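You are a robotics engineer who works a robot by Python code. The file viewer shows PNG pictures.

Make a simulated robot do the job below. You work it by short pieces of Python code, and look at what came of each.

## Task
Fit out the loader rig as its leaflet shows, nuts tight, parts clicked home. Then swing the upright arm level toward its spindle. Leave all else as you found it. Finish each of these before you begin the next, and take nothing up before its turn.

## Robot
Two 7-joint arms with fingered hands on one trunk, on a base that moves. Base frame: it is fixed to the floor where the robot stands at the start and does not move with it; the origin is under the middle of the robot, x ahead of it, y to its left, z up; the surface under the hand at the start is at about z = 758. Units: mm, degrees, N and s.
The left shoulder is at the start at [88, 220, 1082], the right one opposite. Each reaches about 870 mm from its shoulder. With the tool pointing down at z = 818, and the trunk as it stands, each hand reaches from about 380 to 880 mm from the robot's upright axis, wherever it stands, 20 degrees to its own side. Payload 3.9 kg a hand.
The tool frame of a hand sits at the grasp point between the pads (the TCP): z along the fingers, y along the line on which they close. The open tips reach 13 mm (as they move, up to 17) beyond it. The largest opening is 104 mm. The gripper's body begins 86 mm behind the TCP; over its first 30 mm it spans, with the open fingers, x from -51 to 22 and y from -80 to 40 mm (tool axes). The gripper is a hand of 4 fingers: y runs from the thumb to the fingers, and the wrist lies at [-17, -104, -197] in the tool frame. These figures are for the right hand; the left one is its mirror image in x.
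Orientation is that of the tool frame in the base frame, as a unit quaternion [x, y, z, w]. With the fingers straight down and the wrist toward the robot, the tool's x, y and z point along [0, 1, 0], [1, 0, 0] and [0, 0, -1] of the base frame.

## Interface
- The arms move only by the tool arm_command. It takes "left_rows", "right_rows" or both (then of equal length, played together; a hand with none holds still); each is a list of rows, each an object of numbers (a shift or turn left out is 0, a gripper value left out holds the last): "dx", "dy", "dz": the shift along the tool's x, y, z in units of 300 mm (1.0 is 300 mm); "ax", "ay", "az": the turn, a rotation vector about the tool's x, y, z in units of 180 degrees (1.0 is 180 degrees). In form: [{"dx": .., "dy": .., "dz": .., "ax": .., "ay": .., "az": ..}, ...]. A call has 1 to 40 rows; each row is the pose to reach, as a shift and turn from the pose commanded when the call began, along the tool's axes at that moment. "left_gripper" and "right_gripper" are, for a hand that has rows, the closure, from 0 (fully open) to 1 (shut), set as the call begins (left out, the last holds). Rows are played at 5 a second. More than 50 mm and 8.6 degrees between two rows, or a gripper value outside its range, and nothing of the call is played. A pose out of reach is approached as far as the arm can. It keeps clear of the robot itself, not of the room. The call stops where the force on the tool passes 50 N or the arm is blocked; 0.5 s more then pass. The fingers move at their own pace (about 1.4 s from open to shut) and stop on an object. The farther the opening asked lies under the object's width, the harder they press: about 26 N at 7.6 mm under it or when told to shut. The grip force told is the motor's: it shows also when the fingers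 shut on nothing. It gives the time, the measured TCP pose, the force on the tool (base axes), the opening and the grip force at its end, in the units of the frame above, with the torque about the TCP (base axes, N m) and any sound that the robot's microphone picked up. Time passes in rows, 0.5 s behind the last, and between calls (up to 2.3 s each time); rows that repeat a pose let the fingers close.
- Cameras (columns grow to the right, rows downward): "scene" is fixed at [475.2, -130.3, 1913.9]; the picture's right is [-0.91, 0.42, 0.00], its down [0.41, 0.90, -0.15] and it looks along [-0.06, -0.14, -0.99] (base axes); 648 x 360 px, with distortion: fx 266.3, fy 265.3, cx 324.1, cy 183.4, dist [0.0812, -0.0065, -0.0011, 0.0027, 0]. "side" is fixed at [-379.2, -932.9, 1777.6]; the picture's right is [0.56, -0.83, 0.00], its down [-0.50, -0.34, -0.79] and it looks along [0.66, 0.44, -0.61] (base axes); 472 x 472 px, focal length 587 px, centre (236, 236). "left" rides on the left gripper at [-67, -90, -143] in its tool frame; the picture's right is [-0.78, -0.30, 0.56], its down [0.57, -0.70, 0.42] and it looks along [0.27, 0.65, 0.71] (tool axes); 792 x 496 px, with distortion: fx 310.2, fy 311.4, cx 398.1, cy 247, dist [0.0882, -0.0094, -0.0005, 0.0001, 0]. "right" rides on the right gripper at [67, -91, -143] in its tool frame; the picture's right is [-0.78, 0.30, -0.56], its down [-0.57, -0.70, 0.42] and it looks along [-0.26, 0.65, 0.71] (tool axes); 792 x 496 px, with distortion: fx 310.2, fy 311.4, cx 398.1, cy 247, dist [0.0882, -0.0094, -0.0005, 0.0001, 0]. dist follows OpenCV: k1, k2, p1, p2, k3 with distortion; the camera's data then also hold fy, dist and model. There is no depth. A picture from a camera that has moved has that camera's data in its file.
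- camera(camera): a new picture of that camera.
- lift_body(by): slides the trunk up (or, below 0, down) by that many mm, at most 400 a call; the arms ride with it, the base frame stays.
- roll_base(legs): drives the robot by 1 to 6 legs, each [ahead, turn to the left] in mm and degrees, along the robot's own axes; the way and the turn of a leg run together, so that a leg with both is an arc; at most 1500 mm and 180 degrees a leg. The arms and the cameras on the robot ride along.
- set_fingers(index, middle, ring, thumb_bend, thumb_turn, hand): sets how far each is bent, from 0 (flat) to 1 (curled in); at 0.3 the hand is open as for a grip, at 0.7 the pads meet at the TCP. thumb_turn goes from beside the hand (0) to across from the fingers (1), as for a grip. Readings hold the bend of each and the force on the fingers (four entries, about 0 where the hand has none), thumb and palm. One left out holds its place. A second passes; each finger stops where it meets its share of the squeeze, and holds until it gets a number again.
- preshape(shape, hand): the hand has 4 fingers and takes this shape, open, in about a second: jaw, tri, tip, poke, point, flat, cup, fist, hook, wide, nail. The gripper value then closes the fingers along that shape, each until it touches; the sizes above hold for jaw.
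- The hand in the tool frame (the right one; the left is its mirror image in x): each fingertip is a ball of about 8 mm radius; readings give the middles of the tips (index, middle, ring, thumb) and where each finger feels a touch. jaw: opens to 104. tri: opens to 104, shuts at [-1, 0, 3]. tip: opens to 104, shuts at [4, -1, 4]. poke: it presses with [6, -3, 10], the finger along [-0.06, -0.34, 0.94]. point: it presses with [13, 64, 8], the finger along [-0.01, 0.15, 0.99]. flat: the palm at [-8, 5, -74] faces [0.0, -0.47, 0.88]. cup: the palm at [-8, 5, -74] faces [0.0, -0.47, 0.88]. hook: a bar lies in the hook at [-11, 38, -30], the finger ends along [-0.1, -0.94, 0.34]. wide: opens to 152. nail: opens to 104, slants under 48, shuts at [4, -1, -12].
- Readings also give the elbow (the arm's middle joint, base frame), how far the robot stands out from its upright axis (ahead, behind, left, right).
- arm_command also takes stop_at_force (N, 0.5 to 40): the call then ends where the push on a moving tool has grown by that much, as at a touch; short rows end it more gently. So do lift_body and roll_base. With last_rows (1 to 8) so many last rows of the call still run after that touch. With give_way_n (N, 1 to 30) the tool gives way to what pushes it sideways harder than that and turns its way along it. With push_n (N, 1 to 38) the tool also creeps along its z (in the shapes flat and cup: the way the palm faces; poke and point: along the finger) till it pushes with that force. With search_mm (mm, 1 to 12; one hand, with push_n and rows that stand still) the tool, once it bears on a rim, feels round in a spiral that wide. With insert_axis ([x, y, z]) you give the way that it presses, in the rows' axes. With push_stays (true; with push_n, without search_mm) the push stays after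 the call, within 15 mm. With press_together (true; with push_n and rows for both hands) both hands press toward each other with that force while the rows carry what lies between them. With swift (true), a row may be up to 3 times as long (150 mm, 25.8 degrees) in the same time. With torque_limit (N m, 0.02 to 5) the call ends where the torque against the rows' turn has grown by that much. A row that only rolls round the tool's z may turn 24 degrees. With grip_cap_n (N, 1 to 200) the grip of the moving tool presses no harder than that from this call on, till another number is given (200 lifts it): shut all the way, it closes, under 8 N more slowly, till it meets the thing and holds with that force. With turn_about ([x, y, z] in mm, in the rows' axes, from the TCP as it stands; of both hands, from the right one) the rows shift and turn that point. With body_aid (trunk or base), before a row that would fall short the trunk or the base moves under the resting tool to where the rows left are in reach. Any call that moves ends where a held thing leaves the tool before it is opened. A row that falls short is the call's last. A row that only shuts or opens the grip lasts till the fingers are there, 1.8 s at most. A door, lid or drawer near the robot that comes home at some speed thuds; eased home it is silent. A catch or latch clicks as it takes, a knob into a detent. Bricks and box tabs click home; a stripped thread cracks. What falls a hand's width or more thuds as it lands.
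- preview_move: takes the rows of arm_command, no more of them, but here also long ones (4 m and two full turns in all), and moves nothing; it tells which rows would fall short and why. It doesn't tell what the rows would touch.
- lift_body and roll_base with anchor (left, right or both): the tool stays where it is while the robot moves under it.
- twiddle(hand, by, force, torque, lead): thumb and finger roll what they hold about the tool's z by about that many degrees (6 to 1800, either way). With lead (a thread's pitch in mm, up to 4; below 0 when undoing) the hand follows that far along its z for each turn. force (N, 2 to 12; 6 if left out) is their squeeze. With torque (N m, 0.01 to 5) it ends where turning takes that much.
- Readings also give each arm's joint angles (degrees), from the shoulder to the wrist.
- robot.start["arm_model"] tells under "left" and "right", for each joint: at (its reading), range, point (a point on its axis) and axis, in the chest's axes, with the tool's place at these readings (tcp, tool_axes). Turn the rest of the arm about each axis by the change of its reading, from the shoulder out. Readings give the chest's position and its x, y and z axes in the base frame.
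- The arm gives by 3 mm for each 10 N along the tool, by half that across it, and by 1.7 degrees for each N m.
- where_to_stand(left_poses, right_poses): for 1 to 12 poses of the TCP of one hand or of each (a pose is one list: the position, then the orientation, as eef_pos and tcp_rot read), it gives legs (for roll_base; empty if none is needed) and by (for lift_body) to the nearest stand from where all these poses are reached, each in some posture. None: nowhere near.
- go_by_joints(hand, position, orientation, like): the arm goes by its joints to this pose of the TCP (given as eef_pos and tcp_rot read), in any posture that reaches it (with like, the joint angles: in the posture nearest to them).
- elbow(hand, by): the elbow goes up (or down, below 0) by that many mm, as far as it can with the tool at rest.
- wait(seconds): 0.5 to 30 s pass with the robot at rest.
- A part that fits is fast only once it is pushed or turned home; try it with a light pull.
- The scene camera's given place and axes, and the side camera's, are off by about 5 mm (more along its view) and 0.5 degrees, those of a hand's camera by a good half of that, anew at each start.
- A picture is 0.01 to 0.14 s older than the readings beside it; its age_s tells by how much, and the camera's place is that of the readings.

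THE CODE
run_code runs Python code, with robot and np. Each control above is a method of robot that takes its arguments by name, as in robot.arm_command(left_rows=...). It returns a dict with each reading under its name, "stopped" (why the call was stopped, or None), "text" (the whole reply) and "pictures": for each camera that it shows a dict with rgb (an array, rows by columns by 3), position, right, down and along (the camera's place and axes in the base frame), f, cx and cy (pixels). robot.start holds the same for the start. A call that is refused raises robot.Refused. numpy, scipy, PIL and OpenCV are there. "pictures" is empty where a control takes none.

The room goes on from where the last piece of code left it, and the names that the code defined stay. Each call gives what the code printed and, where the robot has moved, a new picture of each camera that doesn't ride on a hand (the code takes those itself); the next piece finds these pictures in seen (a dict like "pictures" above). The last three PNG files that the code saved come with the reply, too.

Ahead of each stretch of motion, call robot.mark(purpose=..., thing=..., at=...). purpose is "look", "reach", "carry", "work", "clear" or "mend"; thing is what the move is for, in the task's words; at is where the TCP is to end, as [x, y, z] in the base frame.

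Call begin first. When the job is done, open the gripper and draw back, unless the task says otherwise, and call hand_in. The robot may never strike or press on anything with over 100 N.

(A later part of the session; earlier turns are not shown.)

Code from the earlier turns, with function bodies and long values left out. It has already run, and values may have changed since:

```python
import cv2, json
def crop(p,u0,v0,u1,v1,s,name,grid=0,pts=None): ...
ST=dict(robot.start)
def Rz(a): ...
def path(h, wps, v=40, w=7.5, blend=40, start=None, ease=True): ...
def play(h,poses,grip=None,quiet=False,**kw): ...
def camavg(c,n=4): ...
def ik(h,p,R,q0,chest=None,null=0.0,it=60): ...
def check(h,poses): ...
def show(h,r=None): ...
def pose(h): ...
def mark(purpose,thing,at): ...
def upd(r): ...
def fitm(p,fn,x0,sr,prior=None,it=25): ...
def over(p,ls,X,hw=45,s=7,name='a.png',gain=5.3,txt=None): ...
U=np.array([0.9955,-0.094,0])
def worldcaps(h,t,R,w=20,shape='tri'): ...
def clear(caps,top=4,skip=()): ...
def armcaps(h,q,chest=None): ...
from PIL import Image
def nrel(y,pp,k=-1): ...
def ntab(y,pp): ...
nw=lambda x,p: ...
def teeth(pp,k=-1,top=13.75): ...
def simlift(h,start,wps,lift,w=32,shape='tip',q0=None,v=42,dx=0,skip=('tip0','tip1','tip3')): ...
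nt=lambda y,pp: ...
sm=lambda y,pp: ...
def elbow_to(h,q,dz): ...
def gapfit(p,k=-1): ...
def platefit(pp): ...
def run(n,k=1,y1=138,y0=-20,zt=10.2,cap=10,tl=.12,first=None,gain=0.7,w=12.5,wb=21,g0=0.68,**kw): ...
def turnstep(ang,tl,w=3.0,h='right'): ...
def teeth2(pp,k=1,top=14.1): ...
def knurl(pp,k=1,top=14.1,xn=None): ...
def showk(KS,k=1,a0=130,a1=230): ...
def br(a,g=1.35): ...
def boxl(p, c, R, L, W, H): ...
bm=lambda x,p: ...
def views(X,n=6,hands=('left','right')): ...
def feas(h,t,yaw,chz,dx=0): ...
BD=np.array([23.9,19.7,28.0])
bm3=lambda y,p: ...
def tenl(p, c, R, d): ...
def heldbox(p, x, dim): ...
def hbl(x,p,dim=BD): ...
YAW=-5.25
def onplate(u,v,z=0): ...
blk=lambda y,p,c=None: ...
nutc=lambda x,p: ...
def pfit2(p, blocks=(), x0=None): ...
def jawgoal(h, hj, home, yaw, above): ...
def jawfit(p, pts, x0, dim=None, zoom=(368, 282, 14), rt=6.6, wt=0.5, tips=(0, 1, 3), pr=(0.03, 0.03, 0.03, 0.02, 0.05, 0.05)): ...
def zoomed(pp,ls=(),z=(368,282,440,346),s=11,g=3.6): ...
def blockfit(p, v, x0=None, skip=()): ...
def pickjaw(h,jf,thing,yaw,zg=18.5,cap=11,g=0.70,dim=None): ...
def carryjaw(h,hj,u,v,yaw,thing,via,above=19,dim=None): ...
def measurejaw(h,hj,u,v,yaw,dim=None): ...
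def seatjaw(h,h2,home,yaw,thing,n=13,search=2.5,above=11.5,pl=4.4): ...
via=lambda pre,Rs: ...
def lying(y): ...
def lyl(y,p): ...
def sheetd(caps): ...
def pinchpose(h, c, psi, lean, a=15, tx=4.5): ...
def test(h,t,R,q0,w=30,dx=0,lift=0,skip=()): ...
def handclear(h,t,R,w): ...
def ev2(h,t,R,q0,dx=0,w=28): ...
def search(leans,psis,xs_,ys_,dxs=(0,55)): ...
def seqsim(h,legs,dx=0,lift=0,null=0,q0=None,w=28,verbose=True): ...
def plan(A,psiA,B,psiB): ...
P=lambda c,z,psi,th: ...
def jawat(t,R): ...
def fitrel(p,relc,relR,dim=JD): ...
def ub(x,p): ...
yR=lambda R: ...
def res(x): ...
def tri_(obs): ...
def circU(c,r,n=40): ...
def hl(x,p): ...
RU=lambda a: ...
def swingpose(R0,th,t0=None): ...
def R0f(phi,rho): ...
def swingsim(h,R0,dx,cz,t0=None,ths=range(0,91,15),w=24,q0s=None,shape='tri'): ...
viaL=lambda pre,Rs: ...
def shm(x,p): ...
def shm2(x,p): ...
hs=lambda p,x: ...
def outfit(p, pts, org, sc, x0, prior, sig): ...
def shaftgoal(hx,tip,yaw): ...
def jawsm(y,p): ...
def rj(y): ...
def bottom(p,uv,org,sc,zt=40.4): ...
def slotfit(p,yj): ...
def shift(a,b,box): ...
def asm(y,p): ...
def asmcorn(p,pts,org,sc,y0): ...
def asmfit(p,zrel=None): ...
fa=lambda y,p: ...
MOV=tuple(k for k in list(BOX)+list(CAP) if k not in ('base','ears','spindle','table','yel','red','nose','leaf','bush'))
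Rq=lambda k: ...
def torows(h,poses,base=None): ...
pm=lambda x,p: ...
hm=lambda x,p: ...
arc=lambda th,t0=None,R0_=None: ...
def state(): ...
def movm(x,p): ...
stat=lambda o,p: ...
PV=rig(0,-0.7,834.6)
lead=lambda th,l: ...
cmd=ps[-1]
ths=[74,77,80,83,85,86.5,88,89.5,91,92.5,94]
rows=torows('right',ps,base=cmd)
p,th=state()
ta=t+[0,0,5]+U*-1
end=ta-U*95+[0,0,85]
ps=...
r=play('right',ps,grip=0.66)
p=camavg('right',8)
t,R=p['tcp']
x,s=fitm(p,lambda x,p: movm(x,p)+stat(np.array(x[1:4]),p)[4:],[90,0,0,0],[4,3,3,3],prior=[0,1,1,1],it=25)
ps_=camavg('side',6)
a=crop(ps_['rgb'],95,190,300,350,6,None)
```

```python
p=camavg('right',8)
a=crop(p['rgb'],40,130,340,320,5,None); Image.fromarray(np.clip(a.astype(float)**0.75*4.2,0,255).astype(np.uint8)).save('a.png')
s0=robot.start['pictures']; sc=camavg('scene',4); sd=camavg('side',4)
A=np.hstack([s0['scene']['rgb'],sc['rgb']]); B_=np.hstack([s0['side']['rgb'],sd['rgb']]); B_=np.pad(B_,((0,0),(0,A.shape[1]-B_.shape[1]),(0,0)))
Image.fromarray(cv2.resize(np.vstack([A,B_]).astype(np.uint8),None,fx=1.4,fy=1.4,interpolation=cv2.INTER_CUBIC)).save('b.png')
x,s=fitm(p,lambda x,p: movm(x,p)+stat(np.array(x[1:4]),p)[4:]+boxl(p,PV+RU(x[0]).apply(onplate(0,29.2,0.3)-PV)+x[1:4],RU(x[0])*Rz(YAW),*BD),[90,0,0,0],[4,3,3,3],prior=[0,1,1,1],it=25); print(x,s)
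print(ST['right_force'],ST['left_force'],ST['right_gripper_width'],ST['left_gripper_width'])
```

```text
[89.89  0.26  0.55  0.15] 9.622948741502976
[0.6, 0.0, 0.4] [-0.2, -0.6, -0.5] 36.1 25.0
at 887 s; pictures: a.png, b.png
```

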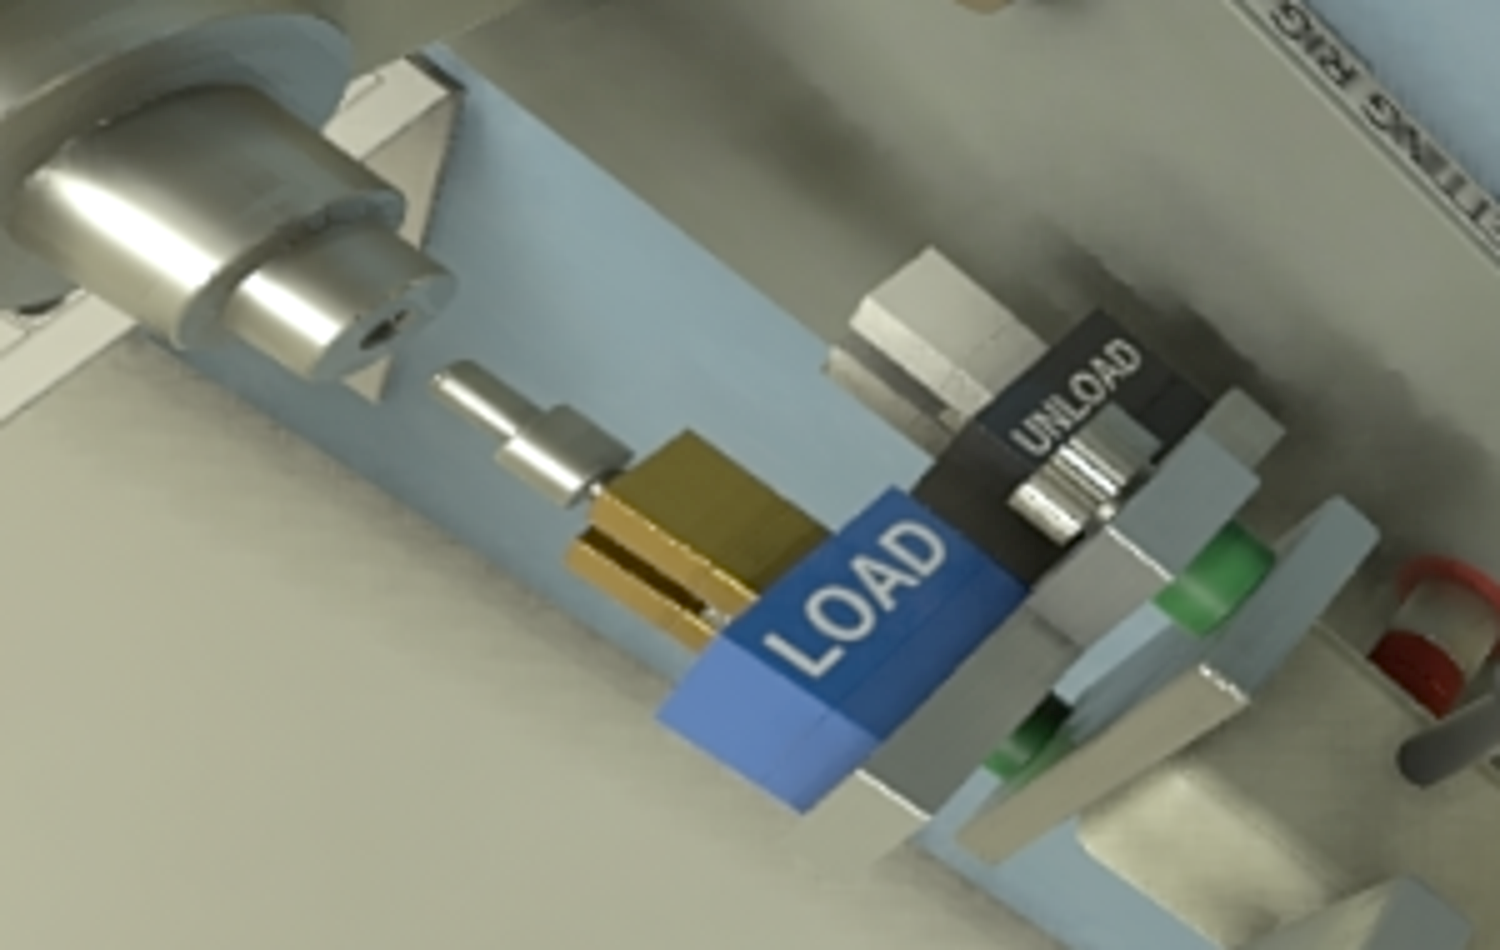

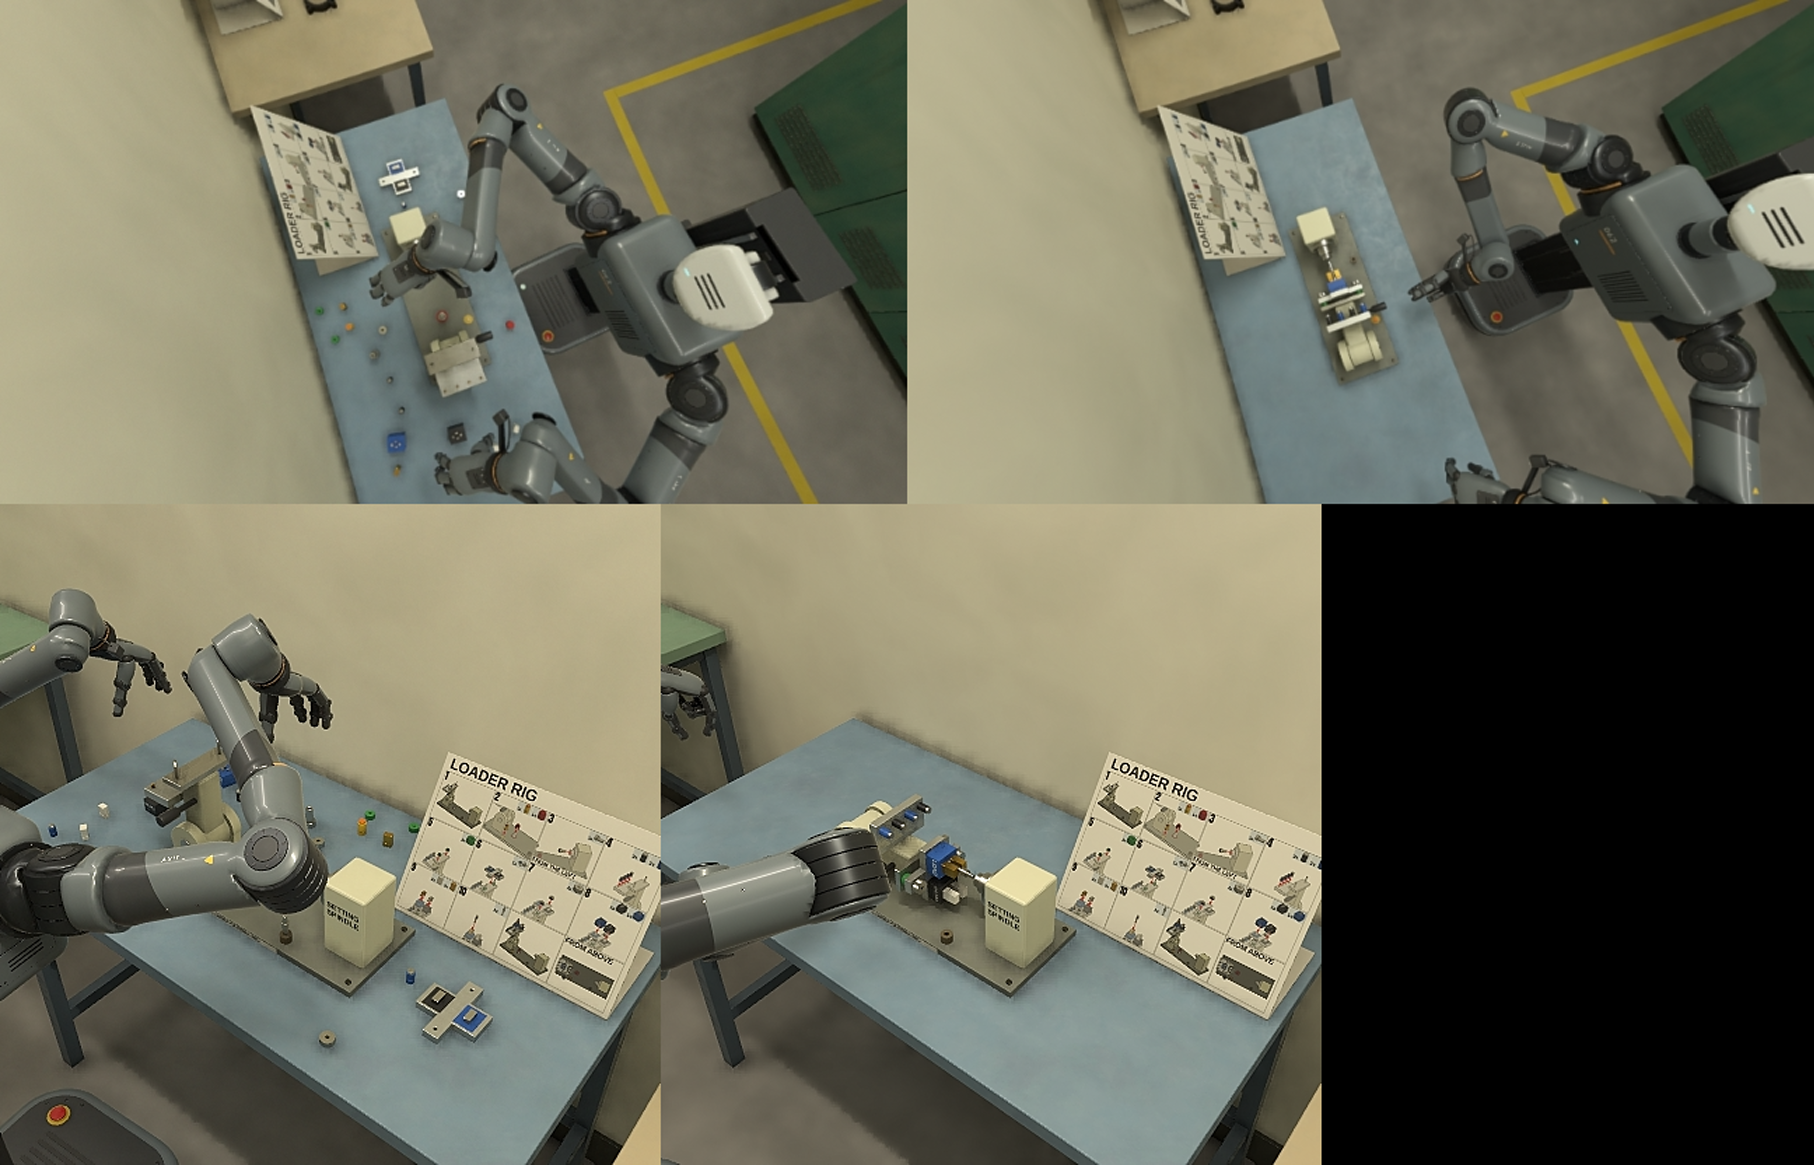

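Request:
hand_in()

```text
Handed in.
```

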